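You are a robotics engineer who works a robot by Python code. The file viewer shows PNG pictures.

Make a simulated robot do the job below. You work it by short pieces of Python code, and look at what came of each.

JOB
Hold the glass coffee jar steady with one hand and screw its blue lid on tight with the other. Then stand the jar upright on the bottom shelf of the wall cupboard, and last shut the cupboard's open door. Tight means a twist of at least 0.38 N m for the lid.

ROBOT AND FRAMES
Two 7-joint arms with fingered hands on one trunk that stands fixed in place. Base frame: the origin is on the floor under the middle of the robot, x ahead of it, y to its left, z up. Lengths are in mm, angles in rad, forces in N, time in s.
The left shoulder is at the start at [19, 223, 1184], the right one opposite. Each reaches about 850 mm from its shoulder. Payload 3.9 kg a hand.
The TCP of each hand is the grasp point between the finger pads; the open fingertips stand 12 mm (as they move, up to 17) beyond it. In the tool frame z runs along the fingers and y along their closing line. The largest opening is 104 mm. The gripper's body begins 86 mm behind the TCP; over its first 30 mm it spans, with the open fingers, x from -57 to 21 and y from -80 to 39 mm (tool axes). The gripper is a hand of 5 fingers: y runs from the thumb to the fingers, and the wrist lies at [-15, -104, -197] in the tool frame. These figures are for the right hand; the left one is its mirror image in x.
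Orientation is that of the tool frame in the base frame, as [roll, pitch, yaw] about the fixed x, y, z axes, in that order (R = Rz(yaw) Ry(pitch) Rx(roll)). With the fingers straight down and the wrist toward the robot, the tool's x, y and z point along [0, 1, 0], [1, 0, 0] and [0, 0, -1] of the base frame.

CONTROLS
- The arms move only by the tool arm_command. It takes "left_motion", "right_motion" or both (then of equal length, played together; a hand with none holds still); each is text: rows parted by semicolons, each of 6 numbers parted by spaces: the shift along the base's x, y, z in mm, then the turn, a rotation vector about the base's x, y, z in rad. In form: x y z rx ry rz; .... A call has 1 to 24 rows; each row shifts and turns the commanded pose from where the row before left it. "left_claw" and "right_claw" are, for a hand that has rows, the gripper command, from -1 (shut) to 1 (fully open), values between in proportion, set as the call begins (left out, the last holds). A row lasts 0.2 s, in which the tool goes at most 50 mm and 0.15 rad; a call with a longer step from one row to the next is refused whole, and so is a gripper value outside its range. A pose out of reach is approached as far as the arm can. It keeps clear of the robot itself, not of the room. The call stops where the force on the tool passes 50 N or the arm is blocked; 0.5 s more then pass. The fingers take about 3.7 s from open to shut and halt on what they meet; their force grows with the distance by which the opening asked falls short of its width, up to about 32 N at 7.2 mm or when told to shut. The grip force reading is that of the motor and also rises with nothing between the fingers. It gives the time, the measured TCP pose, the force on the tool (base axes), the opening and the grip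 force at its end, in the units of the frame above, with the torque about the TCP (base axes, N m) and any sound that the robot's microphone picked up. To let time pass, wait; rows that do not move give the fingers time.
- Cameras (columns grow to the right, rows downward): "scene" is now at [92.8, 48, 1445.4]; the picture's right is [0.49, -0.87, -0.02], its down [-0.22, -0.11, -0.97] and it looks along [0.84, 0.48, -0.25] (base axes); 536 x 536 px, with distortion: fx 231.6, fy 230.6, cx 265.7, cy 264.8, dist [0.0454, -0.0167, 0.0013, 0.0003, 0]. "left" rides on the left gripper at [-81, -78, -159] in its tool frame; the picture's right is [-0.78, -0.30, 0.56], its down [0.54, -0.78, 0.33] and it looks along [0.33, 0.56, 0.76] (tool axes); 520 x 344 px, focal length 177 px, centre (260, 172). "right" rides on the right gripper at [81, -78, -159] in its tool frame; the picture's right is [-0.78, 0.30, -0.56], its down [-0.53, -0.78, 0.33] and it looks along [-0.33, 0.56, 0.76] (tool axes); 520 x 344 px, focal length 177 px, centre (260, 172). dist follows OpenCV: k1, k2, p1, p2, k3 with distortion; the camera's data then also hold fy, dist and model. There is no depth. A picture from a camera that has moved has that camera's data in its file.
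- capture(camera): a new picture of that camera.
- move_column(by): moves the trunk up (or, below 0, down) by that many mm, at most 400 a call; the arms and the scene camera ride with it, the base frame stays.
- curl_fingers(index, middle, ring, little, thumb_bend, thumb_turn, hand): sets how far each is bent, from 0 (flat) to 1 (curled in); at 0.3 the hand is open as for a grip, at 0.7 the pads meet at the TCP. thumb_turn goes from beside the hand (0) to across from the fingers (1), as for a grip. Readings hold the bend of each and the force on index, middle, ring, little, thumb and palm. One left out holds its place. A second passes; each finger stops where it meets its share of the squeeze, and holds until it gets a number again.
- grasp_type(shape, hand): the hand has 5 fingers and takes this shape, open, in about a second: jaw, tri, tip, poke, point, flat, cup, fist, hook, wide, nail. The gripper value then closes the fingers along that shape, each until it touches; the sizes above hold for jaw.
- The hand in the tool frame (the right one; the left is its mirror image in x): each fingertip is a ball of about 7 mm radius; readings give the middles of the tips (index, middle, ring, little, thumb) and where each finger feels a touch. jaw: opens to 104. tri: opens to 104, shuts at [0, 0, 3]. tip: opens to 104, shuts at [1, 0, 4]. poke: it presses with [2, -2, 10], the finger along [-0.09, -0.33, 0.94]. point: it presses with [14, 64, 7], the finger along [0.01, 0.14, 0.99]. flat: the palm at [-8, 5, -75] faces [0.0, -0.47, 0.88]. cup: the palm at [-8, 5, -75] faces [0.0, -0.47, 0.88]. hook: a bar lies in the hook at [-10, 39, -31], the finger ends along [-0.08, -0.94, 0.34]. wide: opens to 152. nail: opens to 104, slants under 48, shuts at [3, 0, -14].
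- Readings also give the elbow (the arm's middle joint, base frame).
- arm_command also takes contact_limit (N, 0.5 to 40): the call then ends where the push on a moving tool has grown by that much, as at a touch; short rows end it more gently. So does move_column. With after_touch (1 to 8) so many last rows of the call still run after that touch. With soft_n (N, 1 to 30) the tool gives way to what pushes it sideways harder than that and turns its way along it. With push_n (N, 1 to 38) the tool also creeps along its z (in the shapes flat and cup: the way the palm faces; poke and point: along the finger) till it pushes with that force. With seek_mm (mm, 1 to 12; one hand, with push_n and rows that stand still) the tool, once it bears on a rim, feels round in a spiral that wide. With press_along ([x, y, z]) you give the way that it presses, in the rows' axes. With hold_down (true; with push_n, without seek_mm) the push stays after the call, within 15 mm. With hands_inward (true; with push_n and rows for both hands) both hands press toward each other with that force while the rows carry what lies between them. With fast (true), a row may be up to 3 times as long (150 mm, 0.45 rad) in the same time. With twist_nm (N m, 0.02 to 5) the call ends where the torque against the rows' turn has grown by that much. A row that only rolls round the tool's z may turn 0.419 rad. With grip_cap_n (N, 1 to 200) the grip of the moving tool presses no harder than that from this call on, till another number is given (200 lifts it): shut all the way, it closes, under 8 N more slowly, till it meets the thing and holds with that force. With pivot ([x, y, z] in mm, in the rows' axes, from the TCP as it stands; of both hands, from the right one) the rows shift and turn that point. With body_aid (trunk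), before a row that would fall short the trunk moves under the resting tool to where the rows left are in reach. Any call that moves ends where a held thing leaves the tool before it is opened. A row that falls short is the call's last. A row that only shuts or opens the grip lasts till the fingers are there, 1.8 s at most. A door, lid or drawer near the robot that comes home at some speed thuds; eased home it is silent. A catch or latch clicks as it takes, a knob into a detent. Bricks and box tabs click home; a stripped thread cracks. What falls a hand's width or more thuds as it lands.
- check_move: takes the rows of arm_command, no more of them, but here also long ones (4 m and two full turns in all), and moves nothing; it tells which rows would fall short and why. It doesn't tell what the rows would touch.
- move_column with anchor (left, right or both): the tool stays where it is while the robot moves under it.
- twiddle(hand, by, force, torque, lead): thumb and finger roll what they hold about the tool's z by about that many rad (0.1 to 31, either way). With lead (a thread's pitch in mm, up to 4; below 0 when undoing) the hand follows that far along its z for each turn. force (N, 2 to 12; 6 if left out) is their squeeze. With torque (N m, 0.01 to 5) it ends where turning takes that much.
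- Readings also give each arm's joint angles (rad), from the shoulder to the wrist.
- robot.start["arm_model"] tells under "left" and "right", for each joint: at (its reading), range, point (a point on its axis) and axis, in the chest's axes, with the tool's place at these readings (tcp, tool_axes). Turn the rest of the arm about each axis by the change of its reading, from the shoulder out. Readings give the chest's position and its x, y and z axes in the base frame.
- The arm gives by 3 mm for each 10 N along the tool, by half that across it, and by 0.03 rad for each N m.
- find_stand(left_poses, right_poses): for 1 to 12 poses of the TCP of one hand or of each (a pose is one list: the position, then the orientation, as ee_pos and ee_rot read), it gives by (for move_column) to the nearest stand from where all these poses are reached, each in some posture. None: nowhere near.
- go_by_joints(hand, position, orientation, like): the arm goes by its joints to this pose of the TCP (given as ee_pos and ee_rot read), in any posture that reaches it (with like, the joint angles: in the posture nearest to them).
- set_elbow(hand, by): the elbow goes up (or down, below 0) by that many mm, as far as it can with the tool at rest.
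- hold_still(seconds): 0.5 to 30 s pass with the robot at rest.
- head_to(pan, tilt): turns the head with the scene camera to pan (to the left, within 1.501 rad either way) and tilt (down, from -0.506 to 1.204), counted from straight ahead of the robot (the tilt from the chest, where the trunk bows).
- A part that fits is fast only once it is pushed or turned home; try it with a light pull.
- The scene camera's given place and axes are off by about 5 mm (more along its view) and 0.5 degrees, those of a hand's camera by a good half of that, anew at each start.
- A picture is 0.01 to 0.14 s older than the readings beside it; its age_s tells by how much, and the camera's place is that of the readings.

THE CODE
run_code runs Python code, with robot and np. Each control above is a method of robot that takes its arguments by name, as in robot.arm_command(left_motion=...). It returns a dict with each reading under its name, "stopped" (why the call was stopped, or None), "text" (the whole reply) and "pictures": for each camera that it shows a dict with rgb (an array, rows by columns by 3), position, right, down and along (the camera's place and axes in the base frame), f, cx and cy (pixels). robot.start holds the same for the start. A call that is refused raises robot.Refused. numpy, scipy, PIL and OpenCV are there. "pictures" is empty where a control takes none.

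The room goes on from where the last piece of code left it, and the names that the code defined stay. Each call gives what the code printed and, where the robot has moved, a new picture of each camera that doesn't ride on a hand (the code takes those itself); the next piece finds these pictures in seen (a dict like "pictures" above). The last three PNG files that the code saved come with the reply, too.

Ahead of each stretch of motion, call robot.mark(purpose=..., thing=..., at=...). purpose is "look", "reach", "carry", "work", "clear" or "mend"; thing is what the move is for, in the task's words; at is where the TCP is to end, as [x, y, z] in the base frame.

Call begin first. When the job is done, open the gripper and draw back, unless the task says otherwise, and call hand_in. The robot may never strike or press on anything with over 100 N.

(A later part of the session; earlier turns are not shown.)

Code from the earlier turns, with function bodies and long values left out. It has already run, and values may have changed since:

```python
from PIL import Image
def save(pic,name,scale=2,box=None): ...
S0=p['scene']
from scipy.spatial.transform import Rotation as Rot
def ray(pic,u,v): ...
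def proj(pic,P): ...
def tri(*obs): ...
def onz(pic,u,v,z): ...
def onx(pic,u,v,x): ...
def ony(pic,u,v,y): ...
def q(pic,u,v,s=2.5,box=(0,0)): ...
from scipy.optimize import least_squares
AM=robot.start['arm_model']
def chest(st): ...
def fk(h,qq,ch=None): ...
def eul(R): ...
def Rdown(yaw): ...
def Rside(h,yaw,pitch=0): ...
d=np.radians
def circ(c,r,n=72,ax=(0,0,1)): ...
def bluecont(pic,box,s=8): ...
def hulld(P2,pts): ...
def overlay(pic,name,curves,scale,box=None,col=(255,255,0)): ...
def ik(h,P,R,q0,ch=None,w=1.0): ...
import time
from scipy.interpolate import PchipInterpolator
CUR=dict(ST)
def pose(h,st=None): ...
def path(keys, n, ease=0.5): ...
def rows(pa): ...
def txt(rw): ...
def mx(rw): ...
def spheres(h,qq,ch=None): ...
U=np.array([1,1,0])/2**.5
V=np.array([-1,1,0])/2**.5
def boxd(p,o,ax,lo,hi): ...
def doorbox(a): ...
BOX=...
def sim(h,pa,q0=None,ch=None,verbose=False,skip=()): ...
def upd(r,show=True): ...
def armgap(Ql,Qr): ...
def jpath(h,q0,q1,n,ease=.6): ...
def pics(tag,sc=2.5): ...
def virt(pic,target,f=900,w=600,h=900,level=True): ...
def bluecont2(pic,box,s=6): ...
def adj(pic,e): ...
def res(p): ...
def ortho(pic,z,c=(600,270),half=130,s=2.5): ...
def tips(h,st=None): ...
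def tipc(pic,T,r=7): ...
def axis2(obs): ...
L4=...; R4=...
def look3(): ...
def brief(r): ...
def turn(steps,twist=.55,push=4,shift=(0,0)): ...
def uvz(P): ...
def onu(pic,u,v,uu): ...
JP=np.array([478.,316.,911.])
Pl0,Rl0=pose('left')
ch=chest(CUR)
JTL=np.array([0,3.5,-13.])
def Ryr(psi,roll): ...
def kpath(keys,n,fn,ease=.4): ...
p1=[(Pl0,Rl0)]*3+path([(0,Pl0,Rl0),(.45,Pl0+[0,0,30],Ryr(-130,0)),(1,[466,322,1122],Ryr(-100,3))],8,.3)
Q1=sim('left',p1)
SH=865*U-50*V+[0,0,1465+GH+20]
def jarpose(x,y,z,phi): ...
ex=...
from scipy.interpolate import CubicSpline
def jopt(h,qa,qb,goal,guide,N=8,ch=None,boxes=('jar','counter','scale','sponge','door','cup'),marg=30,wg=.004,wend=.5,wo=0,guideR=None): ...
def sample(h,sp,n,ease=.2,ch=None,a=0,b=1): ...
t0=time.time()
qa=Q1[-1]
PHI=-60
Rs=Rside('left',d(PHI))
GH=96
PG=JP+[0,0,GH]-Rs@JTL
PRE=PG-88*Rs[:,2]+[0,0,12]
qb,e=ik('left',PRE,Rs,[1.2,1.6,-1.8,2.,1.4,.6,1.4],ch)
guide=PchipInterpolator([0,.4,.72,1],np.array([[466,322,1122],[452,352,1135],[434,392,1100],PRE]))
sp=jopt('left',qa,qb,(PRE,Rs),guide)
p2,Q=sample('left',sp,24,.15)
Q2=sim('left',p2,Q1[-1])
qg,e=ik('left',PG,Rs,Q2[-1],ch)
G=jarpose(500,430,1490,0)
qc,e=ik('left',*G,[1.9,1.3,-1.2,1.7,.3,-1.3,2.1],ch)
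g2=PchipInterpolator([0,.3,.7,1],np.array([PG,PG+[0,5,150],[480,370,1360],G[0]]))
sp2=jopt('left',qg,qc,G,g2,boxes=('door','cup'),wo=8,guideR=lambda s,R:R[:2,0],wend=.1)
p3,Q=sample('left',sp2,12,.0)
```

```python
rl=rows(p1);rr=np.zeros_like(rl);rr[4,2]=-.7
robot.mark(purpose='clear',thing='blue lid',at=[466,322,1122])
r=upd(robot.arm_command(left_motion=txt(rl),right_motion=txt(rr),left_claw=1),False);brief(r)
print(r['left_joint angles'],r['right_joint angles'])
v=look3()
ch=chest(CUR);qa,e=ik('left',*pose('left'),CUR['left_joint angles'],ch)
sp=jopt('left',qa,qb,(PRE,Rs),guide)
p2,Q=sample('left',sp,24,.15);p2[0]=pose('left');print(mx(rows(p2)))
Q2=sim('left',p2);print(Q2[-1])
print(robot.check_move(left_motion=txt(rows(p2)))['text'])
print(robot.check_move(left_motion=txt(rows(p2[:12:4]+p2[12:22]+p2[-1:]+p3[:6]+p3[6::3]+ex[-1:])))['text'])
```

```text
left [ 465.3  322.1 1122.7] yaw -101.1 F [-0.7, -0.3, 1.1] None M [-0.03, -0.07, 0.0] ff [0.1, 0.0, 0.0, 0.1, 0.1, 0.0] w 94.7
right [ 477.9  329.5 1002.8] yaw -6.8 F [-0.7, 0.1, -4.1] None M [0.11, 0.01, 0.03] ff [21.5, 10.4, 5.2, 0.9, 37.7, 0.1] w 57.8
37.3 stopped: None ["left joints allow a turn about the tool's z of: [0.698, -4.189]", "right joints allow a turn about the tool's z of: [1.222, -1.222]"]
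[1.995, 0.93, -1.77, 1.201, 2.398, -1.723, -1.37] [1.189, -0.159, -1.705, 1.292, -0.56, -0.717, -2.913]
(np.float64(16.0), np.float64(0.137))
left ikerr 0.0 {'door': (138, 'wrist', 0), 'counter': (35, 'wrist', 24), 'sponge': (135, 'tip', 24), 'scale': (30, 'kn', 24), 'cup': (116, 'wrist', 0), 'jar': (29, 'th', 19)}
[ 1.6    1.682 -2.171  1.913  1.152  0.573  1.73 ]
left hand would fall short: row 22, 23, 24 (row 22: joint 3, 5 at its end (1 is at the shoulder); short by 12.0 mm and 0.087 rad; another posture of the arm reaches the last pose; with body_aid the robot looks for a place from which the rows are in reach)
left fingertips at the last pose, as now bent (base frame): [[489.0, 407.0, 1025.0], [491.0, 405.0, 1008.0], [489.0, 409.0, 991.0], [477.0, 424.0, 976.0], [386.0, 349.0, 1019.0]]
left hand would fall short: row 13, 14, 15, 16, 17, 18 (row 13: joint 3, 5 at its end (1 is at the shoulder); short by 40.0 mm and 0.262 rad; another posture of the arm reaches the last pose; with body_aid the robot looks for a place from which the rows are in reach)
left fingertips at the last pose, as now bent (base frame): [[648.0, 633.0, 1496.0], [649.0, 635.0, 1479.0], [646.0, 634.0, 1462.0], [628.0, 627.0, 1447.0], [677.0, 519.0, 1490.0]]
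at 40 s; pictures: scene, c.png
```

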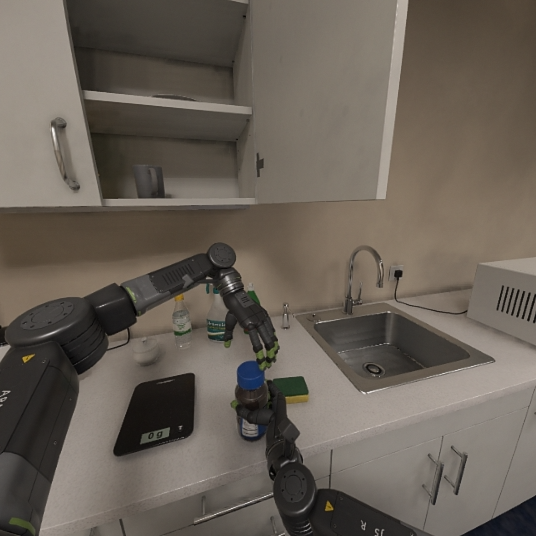

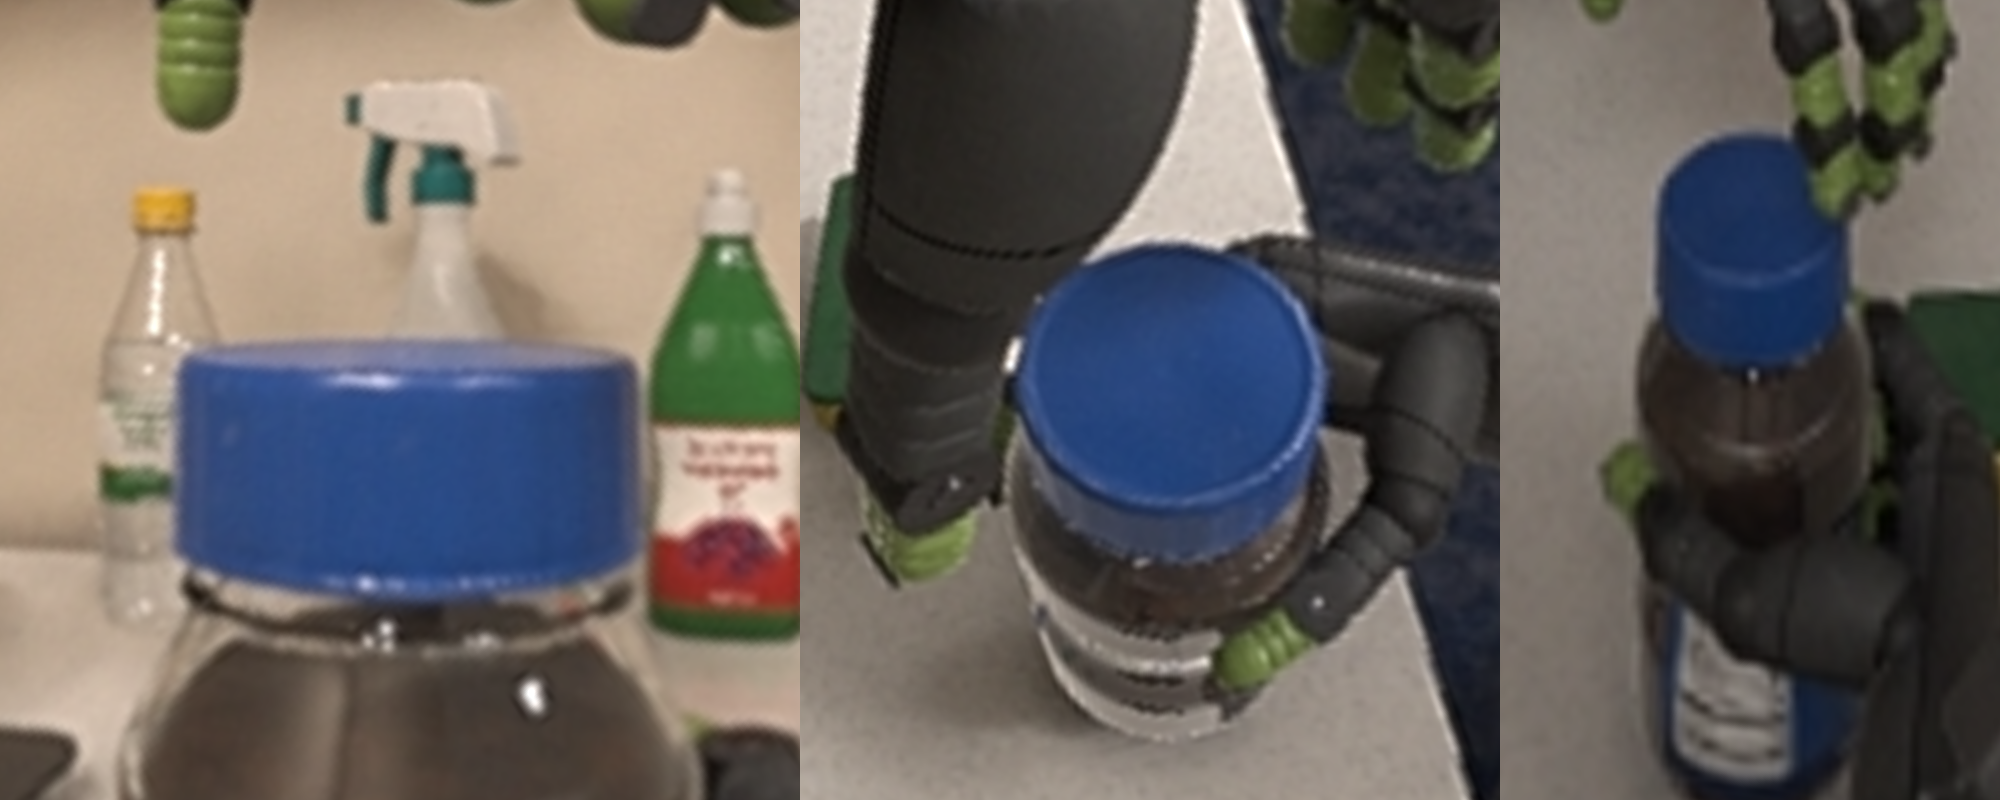

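```python
print(CUR['left_fingertips'],CUR['left_bend'])
cands={}
for nm,keys in dict(
 A=[(0,*pose('left')[0],-101,3),(.5,455,350,1132,-5,20),(.77,438,392,1100,22,55),(1,*PRE,30,90)],
 B=[(0,*pose('left')[0],-101,3),(.5,455,350,1132,-12,24),(.77,438,392,1100,14,58),(1,*PRE,30,90)],
 C=[(0,*pose('left')[0],-101,3),(.5,455,350,1132,-18,24),(.77,438,392,1100,8,58),(1,*PRE,30,90)],
 D=[(0,*pose('left')[0],-101,3),(.5,455,350,1132,0,18),(.77,438,392,1100,28,52),(1,*PRE,30,90)]).items():
    p=kpath(keys,24,Ryr,.1);p[0]=pose('left');print(nm,mx(rows(p)));Qx=sim('left',p);print(np.array(Qx[12::2]).round(2));cands[nm]=(p,Qx)
    print(robot.check_move(left_motion=txt(rows(p)))['text'].split('\n')[0])
```

```text
[[-6.7, 58.9, 2.2], [11.0, 59.2, 4.0], [28.3, 59.0, 0.1], [43.0, 57.6, -18.7], [-1.2, -60.3, 1.3]] [0.31, 0.3, 0.3, 0.31, 0.35, 0.97]
A (np.float64(17.8), np.float64(0.166))
left ikerr 32.9 {'door': (138, 'wrist', 0), 'counter': (68, 'wrist', 24), 'sponge': (152, 'tip', 23), 'scale': (50, 'kn', 24), 'cup': (116, 'wrist', 0), 'jar': (34, 'tip', 23)}
[[ 2.28  1.38 -1.92  1.81  1.82 -1.13  0.46]
 [ 2.29  1.49 -1.93  1.87  1.77 -1.07  0.65]
 [ 2.27  1.64 -1.95  1.92  1.78 -0.94  0.77]
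 [ 2.25  1.78 -2.02  1.96  1.83 -0.75  0.8 ]
 [ 2.26  1.87 -2.18  1.99  1.95 -0.51  0.74]
 [ 2.5   2.02 -2.49  1.98  2.12 -0.38  0.52]
 [ 2.36  2.06 -2.53  2.    2.82 -0.27 -0.12]]
left hand would fall short: row 24 (row 24: joint 3, 5 at its end (1 is at the shoulder); short by 19.0 mm and 0.105 rad; another posture of the arm reaches the last pose; with body_aid the robot looks for a place from which the rows are in reach)
B (np.float64(17.8), np.float64(0.153))
left ikerr 32.9 {'door': (138, 'wrist', 0), 'counter': (68, 'wrist', 24), 'sponge': (152, 'tip', 23), 'scale': (50, 'kn', 24), 'cup': (116, 'wrist', 0), 'jar': (33, 'tip', 23)}
[[ 2.25  1.37 -1.92  1.72  2.   -1.13  0.25]
 [ 2.24  1.48 -1.93  1.76  1.99 -1.06  0.4 ]
 [ 2.22  1.61 -1.96  1.79  2.06 -0.94  0.46]
 [ 2.2   1.73 -2.03  1.83  2.17 -0.77  0.46]
 [ 2.21  1.82 -2.17  1.89  2.31 -0.55  0.39]
 [ 2.43  1.96 -2.49  1.92  2.47 -0.39  0.21]
 [ 2.36  2.06 -2.53  2.    2.82 -0.27 -0.12]]
left hand would fall short: row 23, 24 (row 23: joint 3, 5 at its end (1 is at the shoulder); short by 4.0 mm and 0.017 rad; another posture of the arm reaches the last pose; with body_aid the robot looks for a place from which the rows are in reach)
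C (np.float64(17.8), np.float64(0.14))
left ikerr 32.9 {'door': (138, 'wrist', 0), 'counter': (68, 'wrist', 24), 'sponge': (152, 'tip', 23), 'scale': (50, 'kn', 24), 'cup': (116, 'wrist', 0), 'jar': (30, 'tip', 20)}
[[ 2.22  1.34 -1.91  1.65  2.09 -1.16  0.1 ]
 [ 2.22  1.44 -1.92  1.69  2.11 -1.1   0.23]
 [ 2.19  1.56 -1.95  1.7   2.2  -1.    0.27]
 [ 2.15  1.67 -2.01  1.74  2.34 -0.84  0.27]
 [ 2.15  1.77 -2.14  1.82  2.49 -0.62  0.21]
 [ 2.36  1.89 -2.46  1.88  2.7  -0.42  0.02]
 [ 2.36  2.06 -2.53  2.    2.82 -0.27 -0.12]]
left hand would fall short: row 23, 24 (row 23: joint 3, 5 at its end (1 is at the shoulder); short by 5.0 mm and 0.035 rad; another posture of the arm reaches the last pose; with body_aid the robot looks for a place from which the rows are in reach)
D (np.float64(17.8), np.float64(0.175))
left ikerr 32.9 {'door': (138, 'wrist', 0), 'counter': (68, 'wrist', 24), 'sponge': (151, 'tip', 23), 'scale': (50, 'kn', 24), 'cup': (116, 'wrist', 0), 'jar': (35, 'tip', 23)}
[[ 2.3   1.38 -1.93  1.87  1.72 -1.15  0.6 ]
 [ 2.31  1.48 -1.93  1.93  1.63 -1.11  0.84]
 [ 2.3   1.64 -1.95  2.01  1.57 -0.99  1.01]
 [ 2.28  1.79 -2.02  2.05  1.58 -0.79  1.07]
 [ 2.29  1.89 -2.17  2.04  1.71 -0.54  0.97]
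 [ 2.52  2.05 -2.49  2.    1.95 -0.4   0.67]
 [ 2.36  2.06 -2.53  2.    2.82 -0.27 -0.12]]
left hand would fall short: row 24 (row 24: joint 1, 2, 3 at its end (1 is at the shoulder); short by 5.0 mm and 0.035 rad; another posture of the arm reaches the last pose; with body_aid the robot looks for a place from which the rows are in reach)
at 44 s; pictures: scene
```

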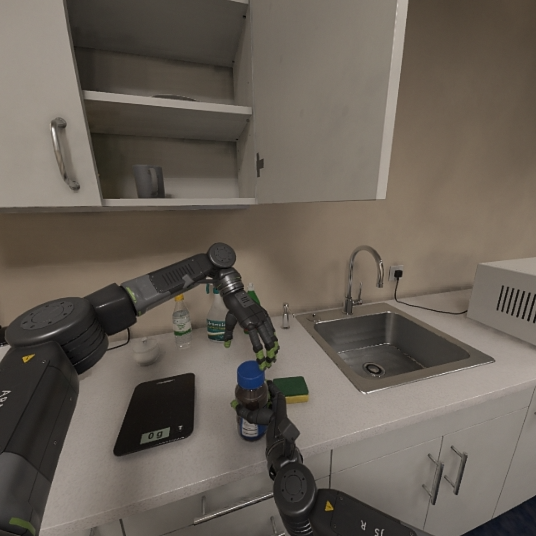

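```python
cands={};P0=pose('left')[0];t0=time.time()
for y1,r1,y2,r2,z2 in [(-18,38,22,82,1095),(-15,35,26,80,1095),(-20,42,18,82,1095),(-15,40,28,84,1085),(-18,45,22,86,1080),(-22,42,14,80,1095),(-12,32,30,76,1095),(-15,35,22,72,1085),(-12,32,27,68,1080)]:
    p=kpath([(0,*P0,-101,3),(.48,452,352,1140,y1,r1),(.82,434,390,z2,y2,r2),(1,*PRE,30,90)],24,Ryr,.1);p[0]=pose('left')
    print((y1,r1,y2,r2,z2),mx(rows(p)));Qx=sim('left',p);print(Qx[-1].round(2),np.abs(np.diff(Qx,axis=0)).max().round(2));cands[(y1,r1,y2,r2,z2)]=(p,Qx)
    print(robot.check_move(left_motion=txt(rows(p)))['text'].split('\n')[0][:100])
print(time.time()-t0)
```

```text
(-18, 38, 22, 82, 1095) (np.float64(20.2), np.float64(0.155))
left ikerr 32.9 {'door': (138, 'wrist', 0), 'counter': (68, 'wrist', 24), 'sponge': (159, 'tip', 24), 'scale': (50, 'kn', 24), 'cup': (115, 'wrist', 2), 'jar': (32, 'tip', 16)}
[ 2.36  2.06 -2.53  2.    2.82 -0.27 -0.12] 0.13
left hand would fall short: row 23, 24 (row 23: joint 3, 5 at its end (1 is at the shoulder); short 
(-15, 35, 26, 80, 1095) (np.float64(20.2), np.float64(0.161))
left ikerr 32.9 {'door': (138, 'wrist', 0), 'counter': (68, 'wrist', 24), 'sponge': (159, 'tip', 24), 'scale': (50, 'kn', 24), 'cup': (116, 'wrist', 0), 'jar': (35, 'tip', 23)}
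[ 2.36  2.06 -2.53  2.    2.82 -0.27 -0.12] 0.34
left hand would fall short: row 24 (row 24: joint 1, 2, 3 at its end (1 is at the shoulder); short b
(-20, 42, 18, 82, 1095) (np.float64(20.2), np.float64(0.141))
left ikerr 32.9 {'door': (138, 'wrist', 0), 'counter': (68, 'wrist', 24), 'sponge': (159, 'tip', 23), 'scale': (50, 'kn', 24), 'cup': (112, 'wrist', 3), 'jar': (29, 'tip', 16)}
[ 2.36  2.06 -2.53  2.    2.82 -0.27 -0.12] 0.15
left hand would fall short: row 23, 24 (row 23: joint 3, 5 at its end (1 is at the shoulder); short 
(-15, 40, 28, 84, 1085) (np.float64(17.0), np.float64(0.17))
left ikerr 32.9 {'door': (138, 'wrist', 0), 'counter': (68, 'wrist', 24), 'sponge': (159, 'tip', 24), 'scale': (50, 'kn', 24), 'cup': (115, 'wrist', 1), 'jar': (33, 'tip', 15)}
[ 2.36  2.06 -2.53  2.    2.82 -0.27 -0.12] 0.24
left hand would fall short: row 24 (row 24: joint 1, 2, 3 at its end (1 is at the shoulder); short b
(-18, 45, 22, 86, 1080) (np.float64(15.5), np.float64(0.152))
left ikerr 32.9 {'door': (138, 'wrist', 0), 'counter': (68, 'wrist', 24), 'sponge': (159, 'tip', 24), 'scale': (50, 'kn', 24), 'cup': (111, 'wrist', 3), 'jar': (26, 'tip', 16)}
[ 2.36  2.06 -2.53  2.    2.82 -0.27 -0.12] 0.21
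left hand would fall short: row 22, 23, 24 (row 22: joint 3, 5 at its end (1 is at the shoulder); sh
(-22, 42, 14, 80, 1095) (np.float64(20.2), np.float64(0.14))
left ikerr 32.9 {'door': (138, 'wrist', 0), 'counter': (68, 'wrist', 24), 'sponge': (158, 'tip', 22), 'scale': (50, 'kn', 24), 'cup': (111, 'wrist', 3), 'jar': (27, 'tip', 17)}
[ 2.36  2.06 -2.53  2.    2.82 -0.27 -0.12] 0.2
left hand would fall short: row 23, 24 (row 23: joint 3, 5 at its end (1 is at the shoulder); short 
(-12, 32, 30, 76, 1095) (np.float64(20.2), np.float64(0.164))
left ikerr 32.9 {'door': (138, 'wrist', 0), 'counter': (68, 'wrist', 24), 'sponge': (158, 'tip', 23), 'scale': (50, 'kn', 24), 'cup': (116, 'wrist', 0), 'jar': (35, 'tip', 23)}
[ 2.36  2.06 -2.53  2.    2.82 -0.27 -0.12] 0.35
left hand would fall short: row 24 (row 24: joint 1, 2, 3 at its end (1 is at the shoulder); short b
(-15, 35, 22, 72, 1085) (np.float64(17.0), np.float64(0.149))
left ikerr 32.9 {'door': (138, 'wrist', 0), 'counter': (68, 'wrist', 24), 'sponge': (155, 'tip', 23), 'scale': (50, 'kn', 24), 'cup': (116, 'wrist', 0), 'jar': (34, 'tip', 16)}
[ 2.36  2.06 -2.53  2.    2.82 -0.27 -0.12] 0.32
left hand would fall short: row 24 (row 24: joint 1, 2, 3 at its end (1 is at the shoulder); short b
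(-12, 32, 27, 68, 1080) (np.float64(15.5), np.float64(0.153))
left ikerr 32.9 {'door': (138, 'wrist', 0), 'counter': (68, 'wrist', 24), 'sponge': (154, 'tip', 23), 'scale': (50, 'kn', 24), 'cup': (116, 'wrist', 0), 'jar': (34, 'tip', 23)}
[ 2.36  2.06 -2.53  2.    2.82 -0.27 -0.12] 0.64
left hand would fall short: row 24 (row 24: joint 1, 2, 3 at its end (1 is at the shoulder); short b
31.7268967628479
at 50 s; pictures: scene
```

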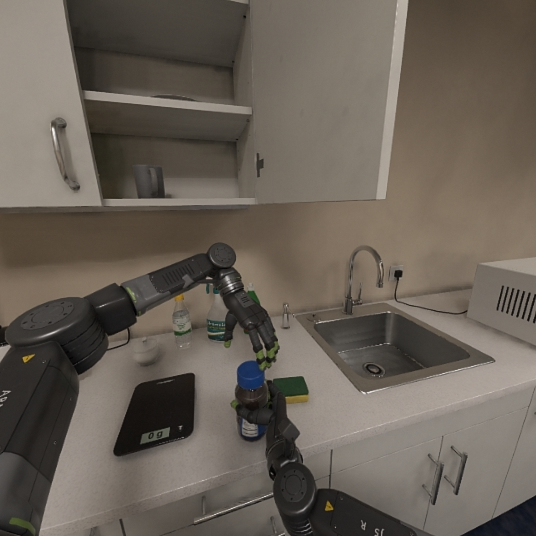

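```python
t0=time.time();PL={}
def chk(h,pa): return robot.check_move(**{h+'_motion':txt(rows(pa))})['text'].split('\n')[0][:130]
for PHI in (-50,-42):
    Rs=Rside('left',d(PHI));PG=JP+[0,0,GH]-Rs@JTL;PRE=PG-84*Rs[:,2]+[0,0,10]
    qb,e=ik('left',PRE,Rs,[.8,1.55,-1.5,2.,1.8,.7,1.1],ch)
    guide=PchipInterpolator([0,.4,.72,1],np.array([P0,[452,340,1130],[428,368,1100],PRE]))
    sp=jopt('left',qa,qb,(PRE,Rs),guide)
    p2,Q=sample('left',sp,24,.15);p2[0]=pose('left');print(PHI,mx(rows(p2)))
    Q2=sim('left',p2);print(Q2[-1],chk('left',p2));PL[PHI]=(p2,Q2,PG,Rs)
    for nm,ys in dict(early=(-25,0,15,20),early2=(-30,-10,5,15),late=(-62,-68,-45,-5),late2=(-60,-76,-50,-5),late3=(-55,-60,-40,-5)).items():
        ex=[(PG,Rs),jarpose(485,318,1090,ys[0]),jarpose(492,335,1210,ys[1]),jarpose(500,380,1360,ys[2]),jarpose(510,440,1490,ys[3]),jarpose(SH[0],SH[1],SH[2]-90,15)]
        print('  ',nm,chk('left',p2[:16:2]+p2[16:]+ex))
print(time.time()-t0)
```

```text
-50 (np.float64(13.1), np.float64(0.133))
left ikerr 0.0 {'door': (138, 'wrist', 0), 'counter': (33, 'wrist', 24), 'sponge': (142, 'tip', 24), 'scale': (27, 'kn', 24), 'cup': (116, 'wrist', 0), 'jar': (26, 'tip', 24)}
[ 1.445  1.697 -2.087  2.087  1.673  0.637  1.191] every row is in reach
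   early left hand would fall short: row 19 (row 19: joint 5 at its end (1 is at the shoulder); short by 91.0 mm and 0.332 rad; another pos
   early2 left hand would fall short: row 19, 20, 21, 22 (row 19: joint 5 at its end (1 is at the shoulder); short by 82.0 mm and 0.244 rad;
   late left hand would fall short: row 19 (row 19: joint 7 at its end (1 is at the shoulder); short by 18.0 mm and 0.017 rad; another pos
   late2 left hand would fall short: row 19 (row 19: joint 7 at its end (1 is at the shoulder); short by 26.0 mm and 0.07 rad; another post
   late3 left hand would fall short: row 21, 22 (row 21: joint 2, 5 at its end (1 is at the shoulder); short by 114.0 mm and 0.489 rad; ano
-42 (np.float64(13.8), np.float64(0.134))
left ikerr 0.0 {'door': (138, 'wrist', 0), 'counter': (43, 'wrist', 24), 'sponge': (149, 'tip', 24), 'scale': (27, 'kn', 24), 'cup': (116, 'wrist', 0), 'jar': (27, 'th', 22)}
[ 1.407  1.684 -2.101  2.207  1.97   0.79   0.877] every row is in reach
   early left hand would fall short: row 19 (row 19: joint 5 at its end (1 is at the shoulder); short by 91.0 mm and 0.332 rad; another pos
   early2 left hand would fall short: row 19, 20, 21, 22 (row 19: joint 5 at its end (1 is at the shoulder); short by 84.0 mm and 0.244 rad;
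   late every row is in reach
   late2 left hand would fall short: row 19 (row 19: joint 7 at its end (1 is at the shoulder); short by 25.0 mm and 0.052 rad; another pos
   late3 left hand would fall short: row 21, 22 (row 21: joint 2, 5 at its end (1 is at the shoulder); short by 114.0 mm and 0.489 rad; ano
29.40646529197693
at 54 s; pictures: scene
```

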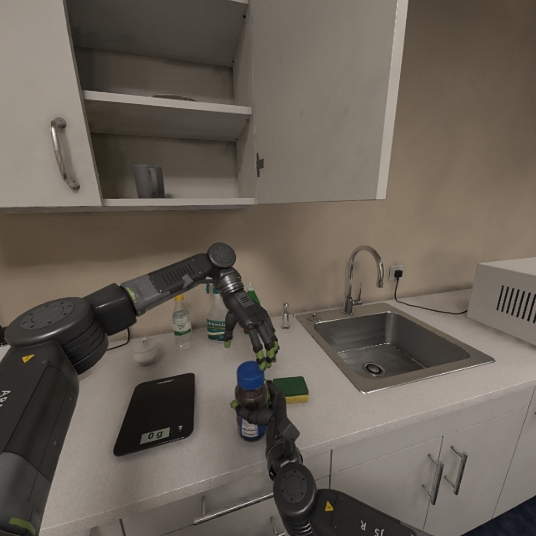

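```python
PHI=-50;p2,Q2,PG,Rs=PL[PHI]
Pr0,Rr0=pose('right');Pa=Pr0+[0,0,-1.5]
pr=[(Pr0,Rr0)]+[(Pa,Rr0)]*7+path([(0,Pa,Rr0),(.4,Pa-85*Rr0[:,2]+[0,0,4],Rr0),(1,[490,20,1030],Rside('right',d(70)))],16,.6)
print(len(pr),mx(rows(pr)));Qr=sim('right',pr);g=armgap(Q2,Qr);print(g,Qr[-1])
c=robot.check_move(left_motion=txt(rows(p2)),right_motion=txt(rows(pr)))['text'];print(c)
if c.startswith('every row') and g[0]>20:
    robot.mark(purpose='reach',thing='glass coffee jar',at=list(PG))
    r=upd(robot.arm_command(left_motion=txt(rows(p2)),right_motion=txt(rows(pr)),right_claw=1,left_claw=1))
    S6,L6,R6=pics('p6')
    vL=virt(L6,JP+[0,0,100],900,600,800);vR=virt(R6,JP+[0,0,100],1600,600,800);vS=virt(S6,JP+[0,0,90],1500,600,800)
    Image.fromarray(np.hstack([vL['rgb'],vR['rgb'],vS['rgb']])).save('c.png')
```

```text
25 (np.float64(28.8), np.float64(0.035))
right ikerr 0.0 {'door': (335, 'cam', 16), 'counter': (32, 'kn', 1), 'sponge': (17, 'f', 1), 'scale': (111, 'th', 1), 'cup': (456, 'tip', 0), 'jar': (-25, 'palm', 0)}
(85, 'tip', 'cam', 0) [ 1.211  0.71  -1.7    2.063 -0.62  -0.856 -2.89 ]
every row is in reach
left fingertips at the last pose, as now bent (base frame): [[475.0, 404.0, 1023.0], [478.0, 403.0, 1006.0], [475.0, 406.0, 989.0], [461.0, 419.0, 974.0], [384.0, 329.0, 1017.0]]
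right fingertips at the last pose, as now bent (base frame): [[528.0, 10.0, 1036.0], [526.0, 11.0, 1019.0], [523.0, 8.0, 1003.0], [529.0, -9.0, 988.0], [453.0, 36.0, 1031.0]]
time: 62.5
left_ee_pos: [428.5, 367.8, 1017.5]
left_ee_rot: [-2.667, 1.567, 2.741]
left_contact_force: [-0.8, -0.1, 0.0]
left_moment: [0.03, 0.01, 0.0]
left_width: 94.7
left_gripper_force: 0.1
left_shape: jaw
left_bend: [0.31, 0.3, 0.3, 0.31, 0.35, 0.97]
left_finger forces: [0.0, 0.1, 0.0, 0.0, 0.0, 0.0]
left_fingertips: [[-6.7, 58.9, 2.2], [11.0, 59.2, 4.0], [28.3, 59.0, 0.1], [43.0, 57.6, -18.7], [-1.2, -60.3, 1.3]]
left_joint angles: [1.37, 1.693, -2.016, 2.084, 1.672, 0.641, 1.203]
left_elbow: [-3.5, 547.3, 1177.8]
right_ee_pos: [490.2, 19.8, 1029.5]
right_ee_rot: [0.119, -1.568, -2.034]
right_contact_force: [-0.3, 0.3, -0.6]
right_moment: [0.01, 0.0, -0.04]
right_width: 101.9
right_gripper_force: 0.0
right_shape: jaw
right_bend: [0.3, 0.3, 0.3, 0.3, 0.3, 0.97]
right_finger forces: [0.1, 0.1, 0.1, 0.1, 0.0, 0.1]
right_fingertips: [[6.0, 59.6, 2.8], [-10.6, 59.0, 3.5], [-26.7, 59.8, 0.4], [-42.6, 56.7, -18.5], [0.5, -60.5, 2.3]]
right_joint angles: [1.456, 0.653, -1.991, 2.058, -0.642, -0.976, -2.67]
right_elbow: [286.5, -411.4, 1130.0]
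left joints allow a turn about the tool's z of: [5.411, -3.142]
right joints allow a turn about the tool's z of: [1.571, -2.269]
trunk travel left (down, up): [-299.0, 93.0]
chest position: [-19.6, 1.8, 1184.0]
chest axes: [[0.9994, -0.0001, -0.0334], [0.0, 1.0, -0.0014], [0.0334, 0.0014, 0.9994]]
head pan, tilt: [0.515, 0.218]
at 64 s; pictures: scene, p6_left.png, p6_right.png, c.png
```

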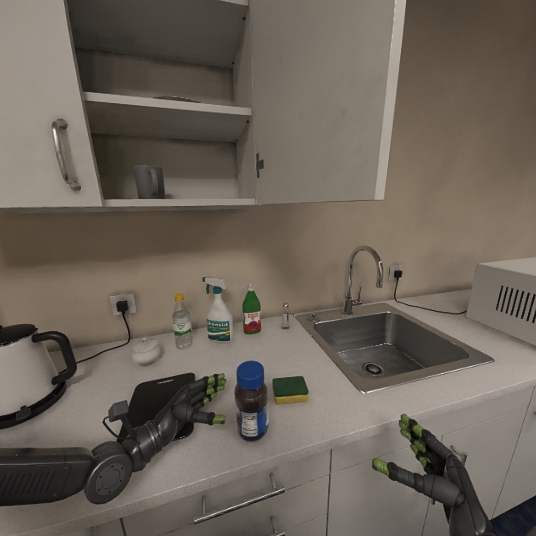

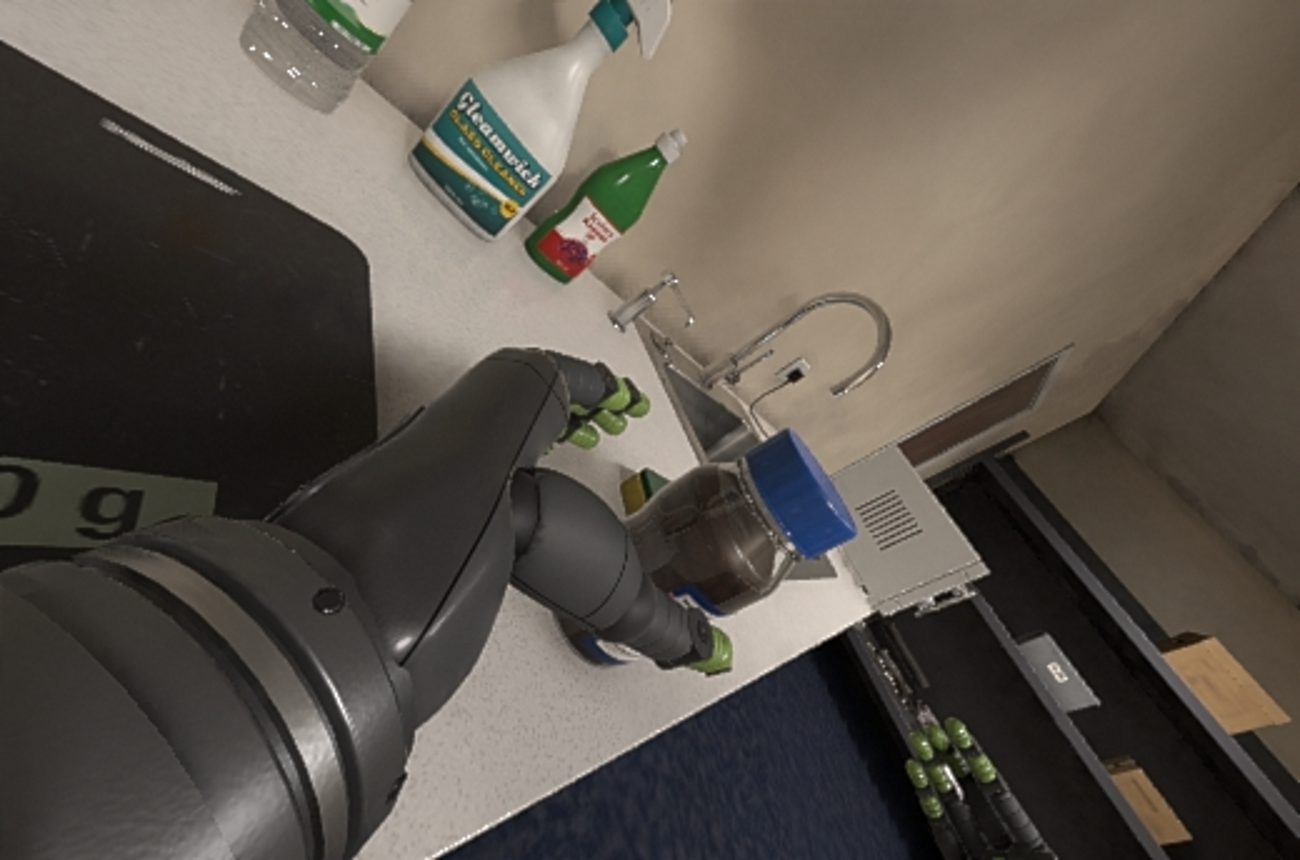

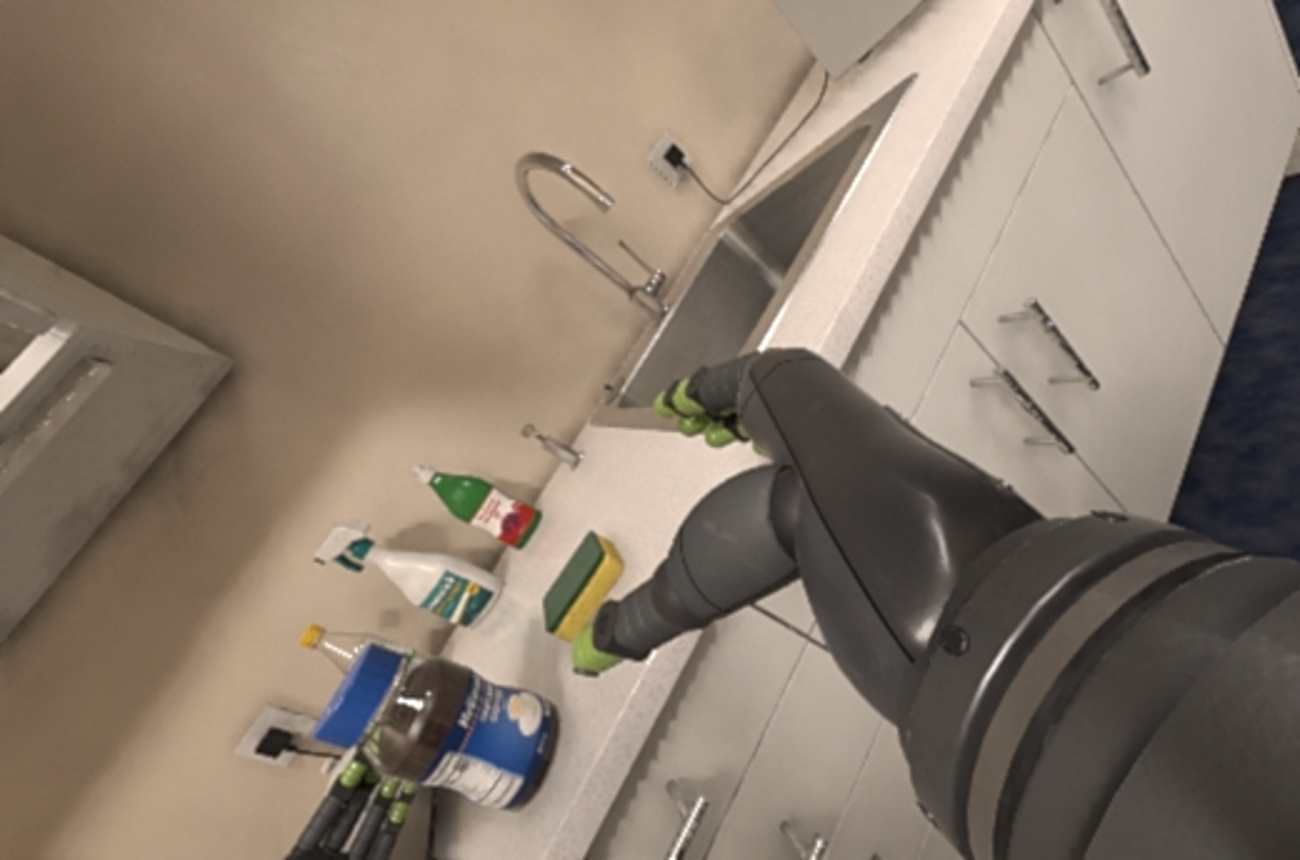

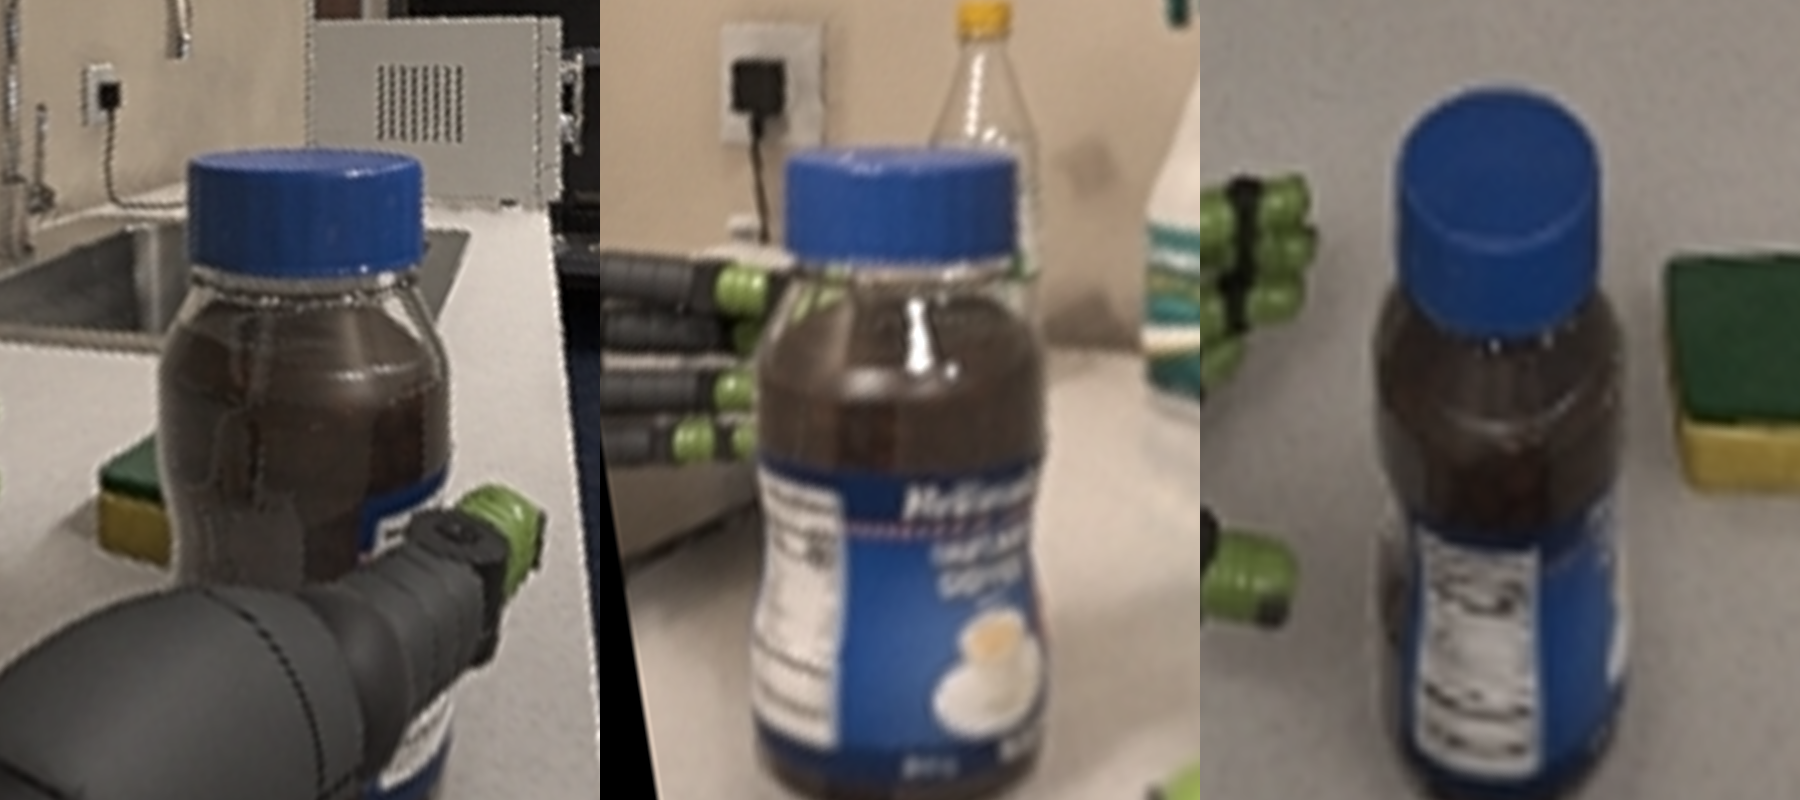

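```python
a,e=axis2([(vL,305,300,1),(vR,302,300,.7),(vS,300,300,.3)]);print(a,e)
JP[:2]=a;PG=JP+[0,0,GH]-Rs@JTL
pl=path([(0,*pose('left')),(.5,PG-40*Rs[:,2]+[0,0,1],Rs),(1,PG,Rs)],6,.8)
robot.mark(purpose='reach',thing='glass coffee jar',at=list(PG))
r=upd(robot.arm_command(left_motion=txt(rows(pl))),False);brief(r)
if max(r['left_finger forces'])<1 and r['stopped'] is None:
    r=upd(robot.arm_command(left_motion=txt(np.zeros((7,6))),left_claw=-1))
S7,L7,R7=pics('p7');ST7=dict(CUR)
vL=virt(L7,JP+[0,0,110],700,600,800);vR=virt(R7,JP+[0,0,90],1500,600,800);vS=virt(S7,JP+[0,0,90],1400,600,800)
Image.fromarray(np.hstack([vL['rgb'],vR['rgb'],vS['rgb']])).save('c.png')
```

```text
[477.949 314.544] [ 0.07   0.202 -1.168]
left [ 485.   302.3 1006.4] yaw 39.8 F [0.2, 0.2, 0.2] None M [0.02, 0.0, -0.01] ff [0.1, 0.0, 0.0, 0.0, 0.0, 0.0] w 94.7
right [ 490.5   20.  1029.4] yaw -19.7 F [0.8, -0.5, 0.2] None M [0.02, 0.01, 0.02] ff [0.0, 0.0, 0.0, 0.0, 0.1, 0.1] w 101.9
65.7 stopped: None ["left joints allow a turn about the tool's z of: [5.061, -0.524]"]
time: 69.0
left_ee_pos: [484.7, 302.5, 1006.2]
left_ee_rot: [0.563, 1.568, -0.315]
left_contact_force: [0.8, 0.0, 0.2]
left_mean force: [0.8, 0.13, 0.29]
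left_moment: [0.17, -0.1, -0.07]
left_width: 58.5
left_gripper_force: 32.0
left_shape: jaw
left_bend: [0.45, 0.46, 0.47, 0.45, 0.53, 0.99]
left_finger forces: [19.5, 9.5, 3.6, 5.5, 36.8, 0.0]
left_fingertips: [[-6.2, 40.5, 3.5], [10.9, 37.5, 3.3], [28.3, 36.2, 0.0], [41.9, 42.6, -13.4], [-1.2, -40.5, 2.5]]
left_touch: [[-6.2, 39.8, -5.8], [10.4, 33.7, 2.0], [27.6, 34.7, -3.9], [44.7, 36.0, -27.4], [-1.1, -37.4, -7.0]]
left_joint angles: [1.353, 1.428, -1.991, 2.058, 2.0, 0.749, 0.902]
left_elbow: [83.1, 546.3, 1159.7]
right_ee_pos: [490.6, 19.8, 1029.3]
right_ee_rot: [0.119, -1.568, -2.034]
right_contact_force: [0.2, -0.3, 0.8]
right_mean force: [0.14, -0.15, 0.14]
right_moment: [0.02, 0.0, 0.02]
right_width: 101.9
right_gripper_force: 0.1
right_shape: jaw
right_bend: [0.3, 0.3, 0.3, 0.3, 0.3, 0.97]
right_finger forces: [0.1, 0.0, 0.0, 0.0, 0.1, 0.1]
right_fingertips: [[6.0, 59.6, 2.8], [-10.6, 59.0, 3.5], [-26.7, 59.8, 0.4], [-42.6, 56.7, -18.5], [0.5, -60.5, 2.3]]
right_joint angles: [1.456, 0.653, -1.991, 2.058, -0.642, -0.976, -2.67]
right_elbow: [285.9, -405.4, 1134.0]
left joints allow a turn about the tool's z of: [5.061, -0.524]
trunk travel left (down, up): [-299.0, 93.0]
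chest position: [-18.9, 1.7, 1182.0]
chest axes: [[0.9994, -0.0001, -0.0339], [0.0, 1.0, -0.0012], [0.0339, 0.0012, 0.9994]]
head pan, tilt: [0.515, 0.218]
at 69 s; pictures: scene, p7_left.png, p7_right.png, c.png
```

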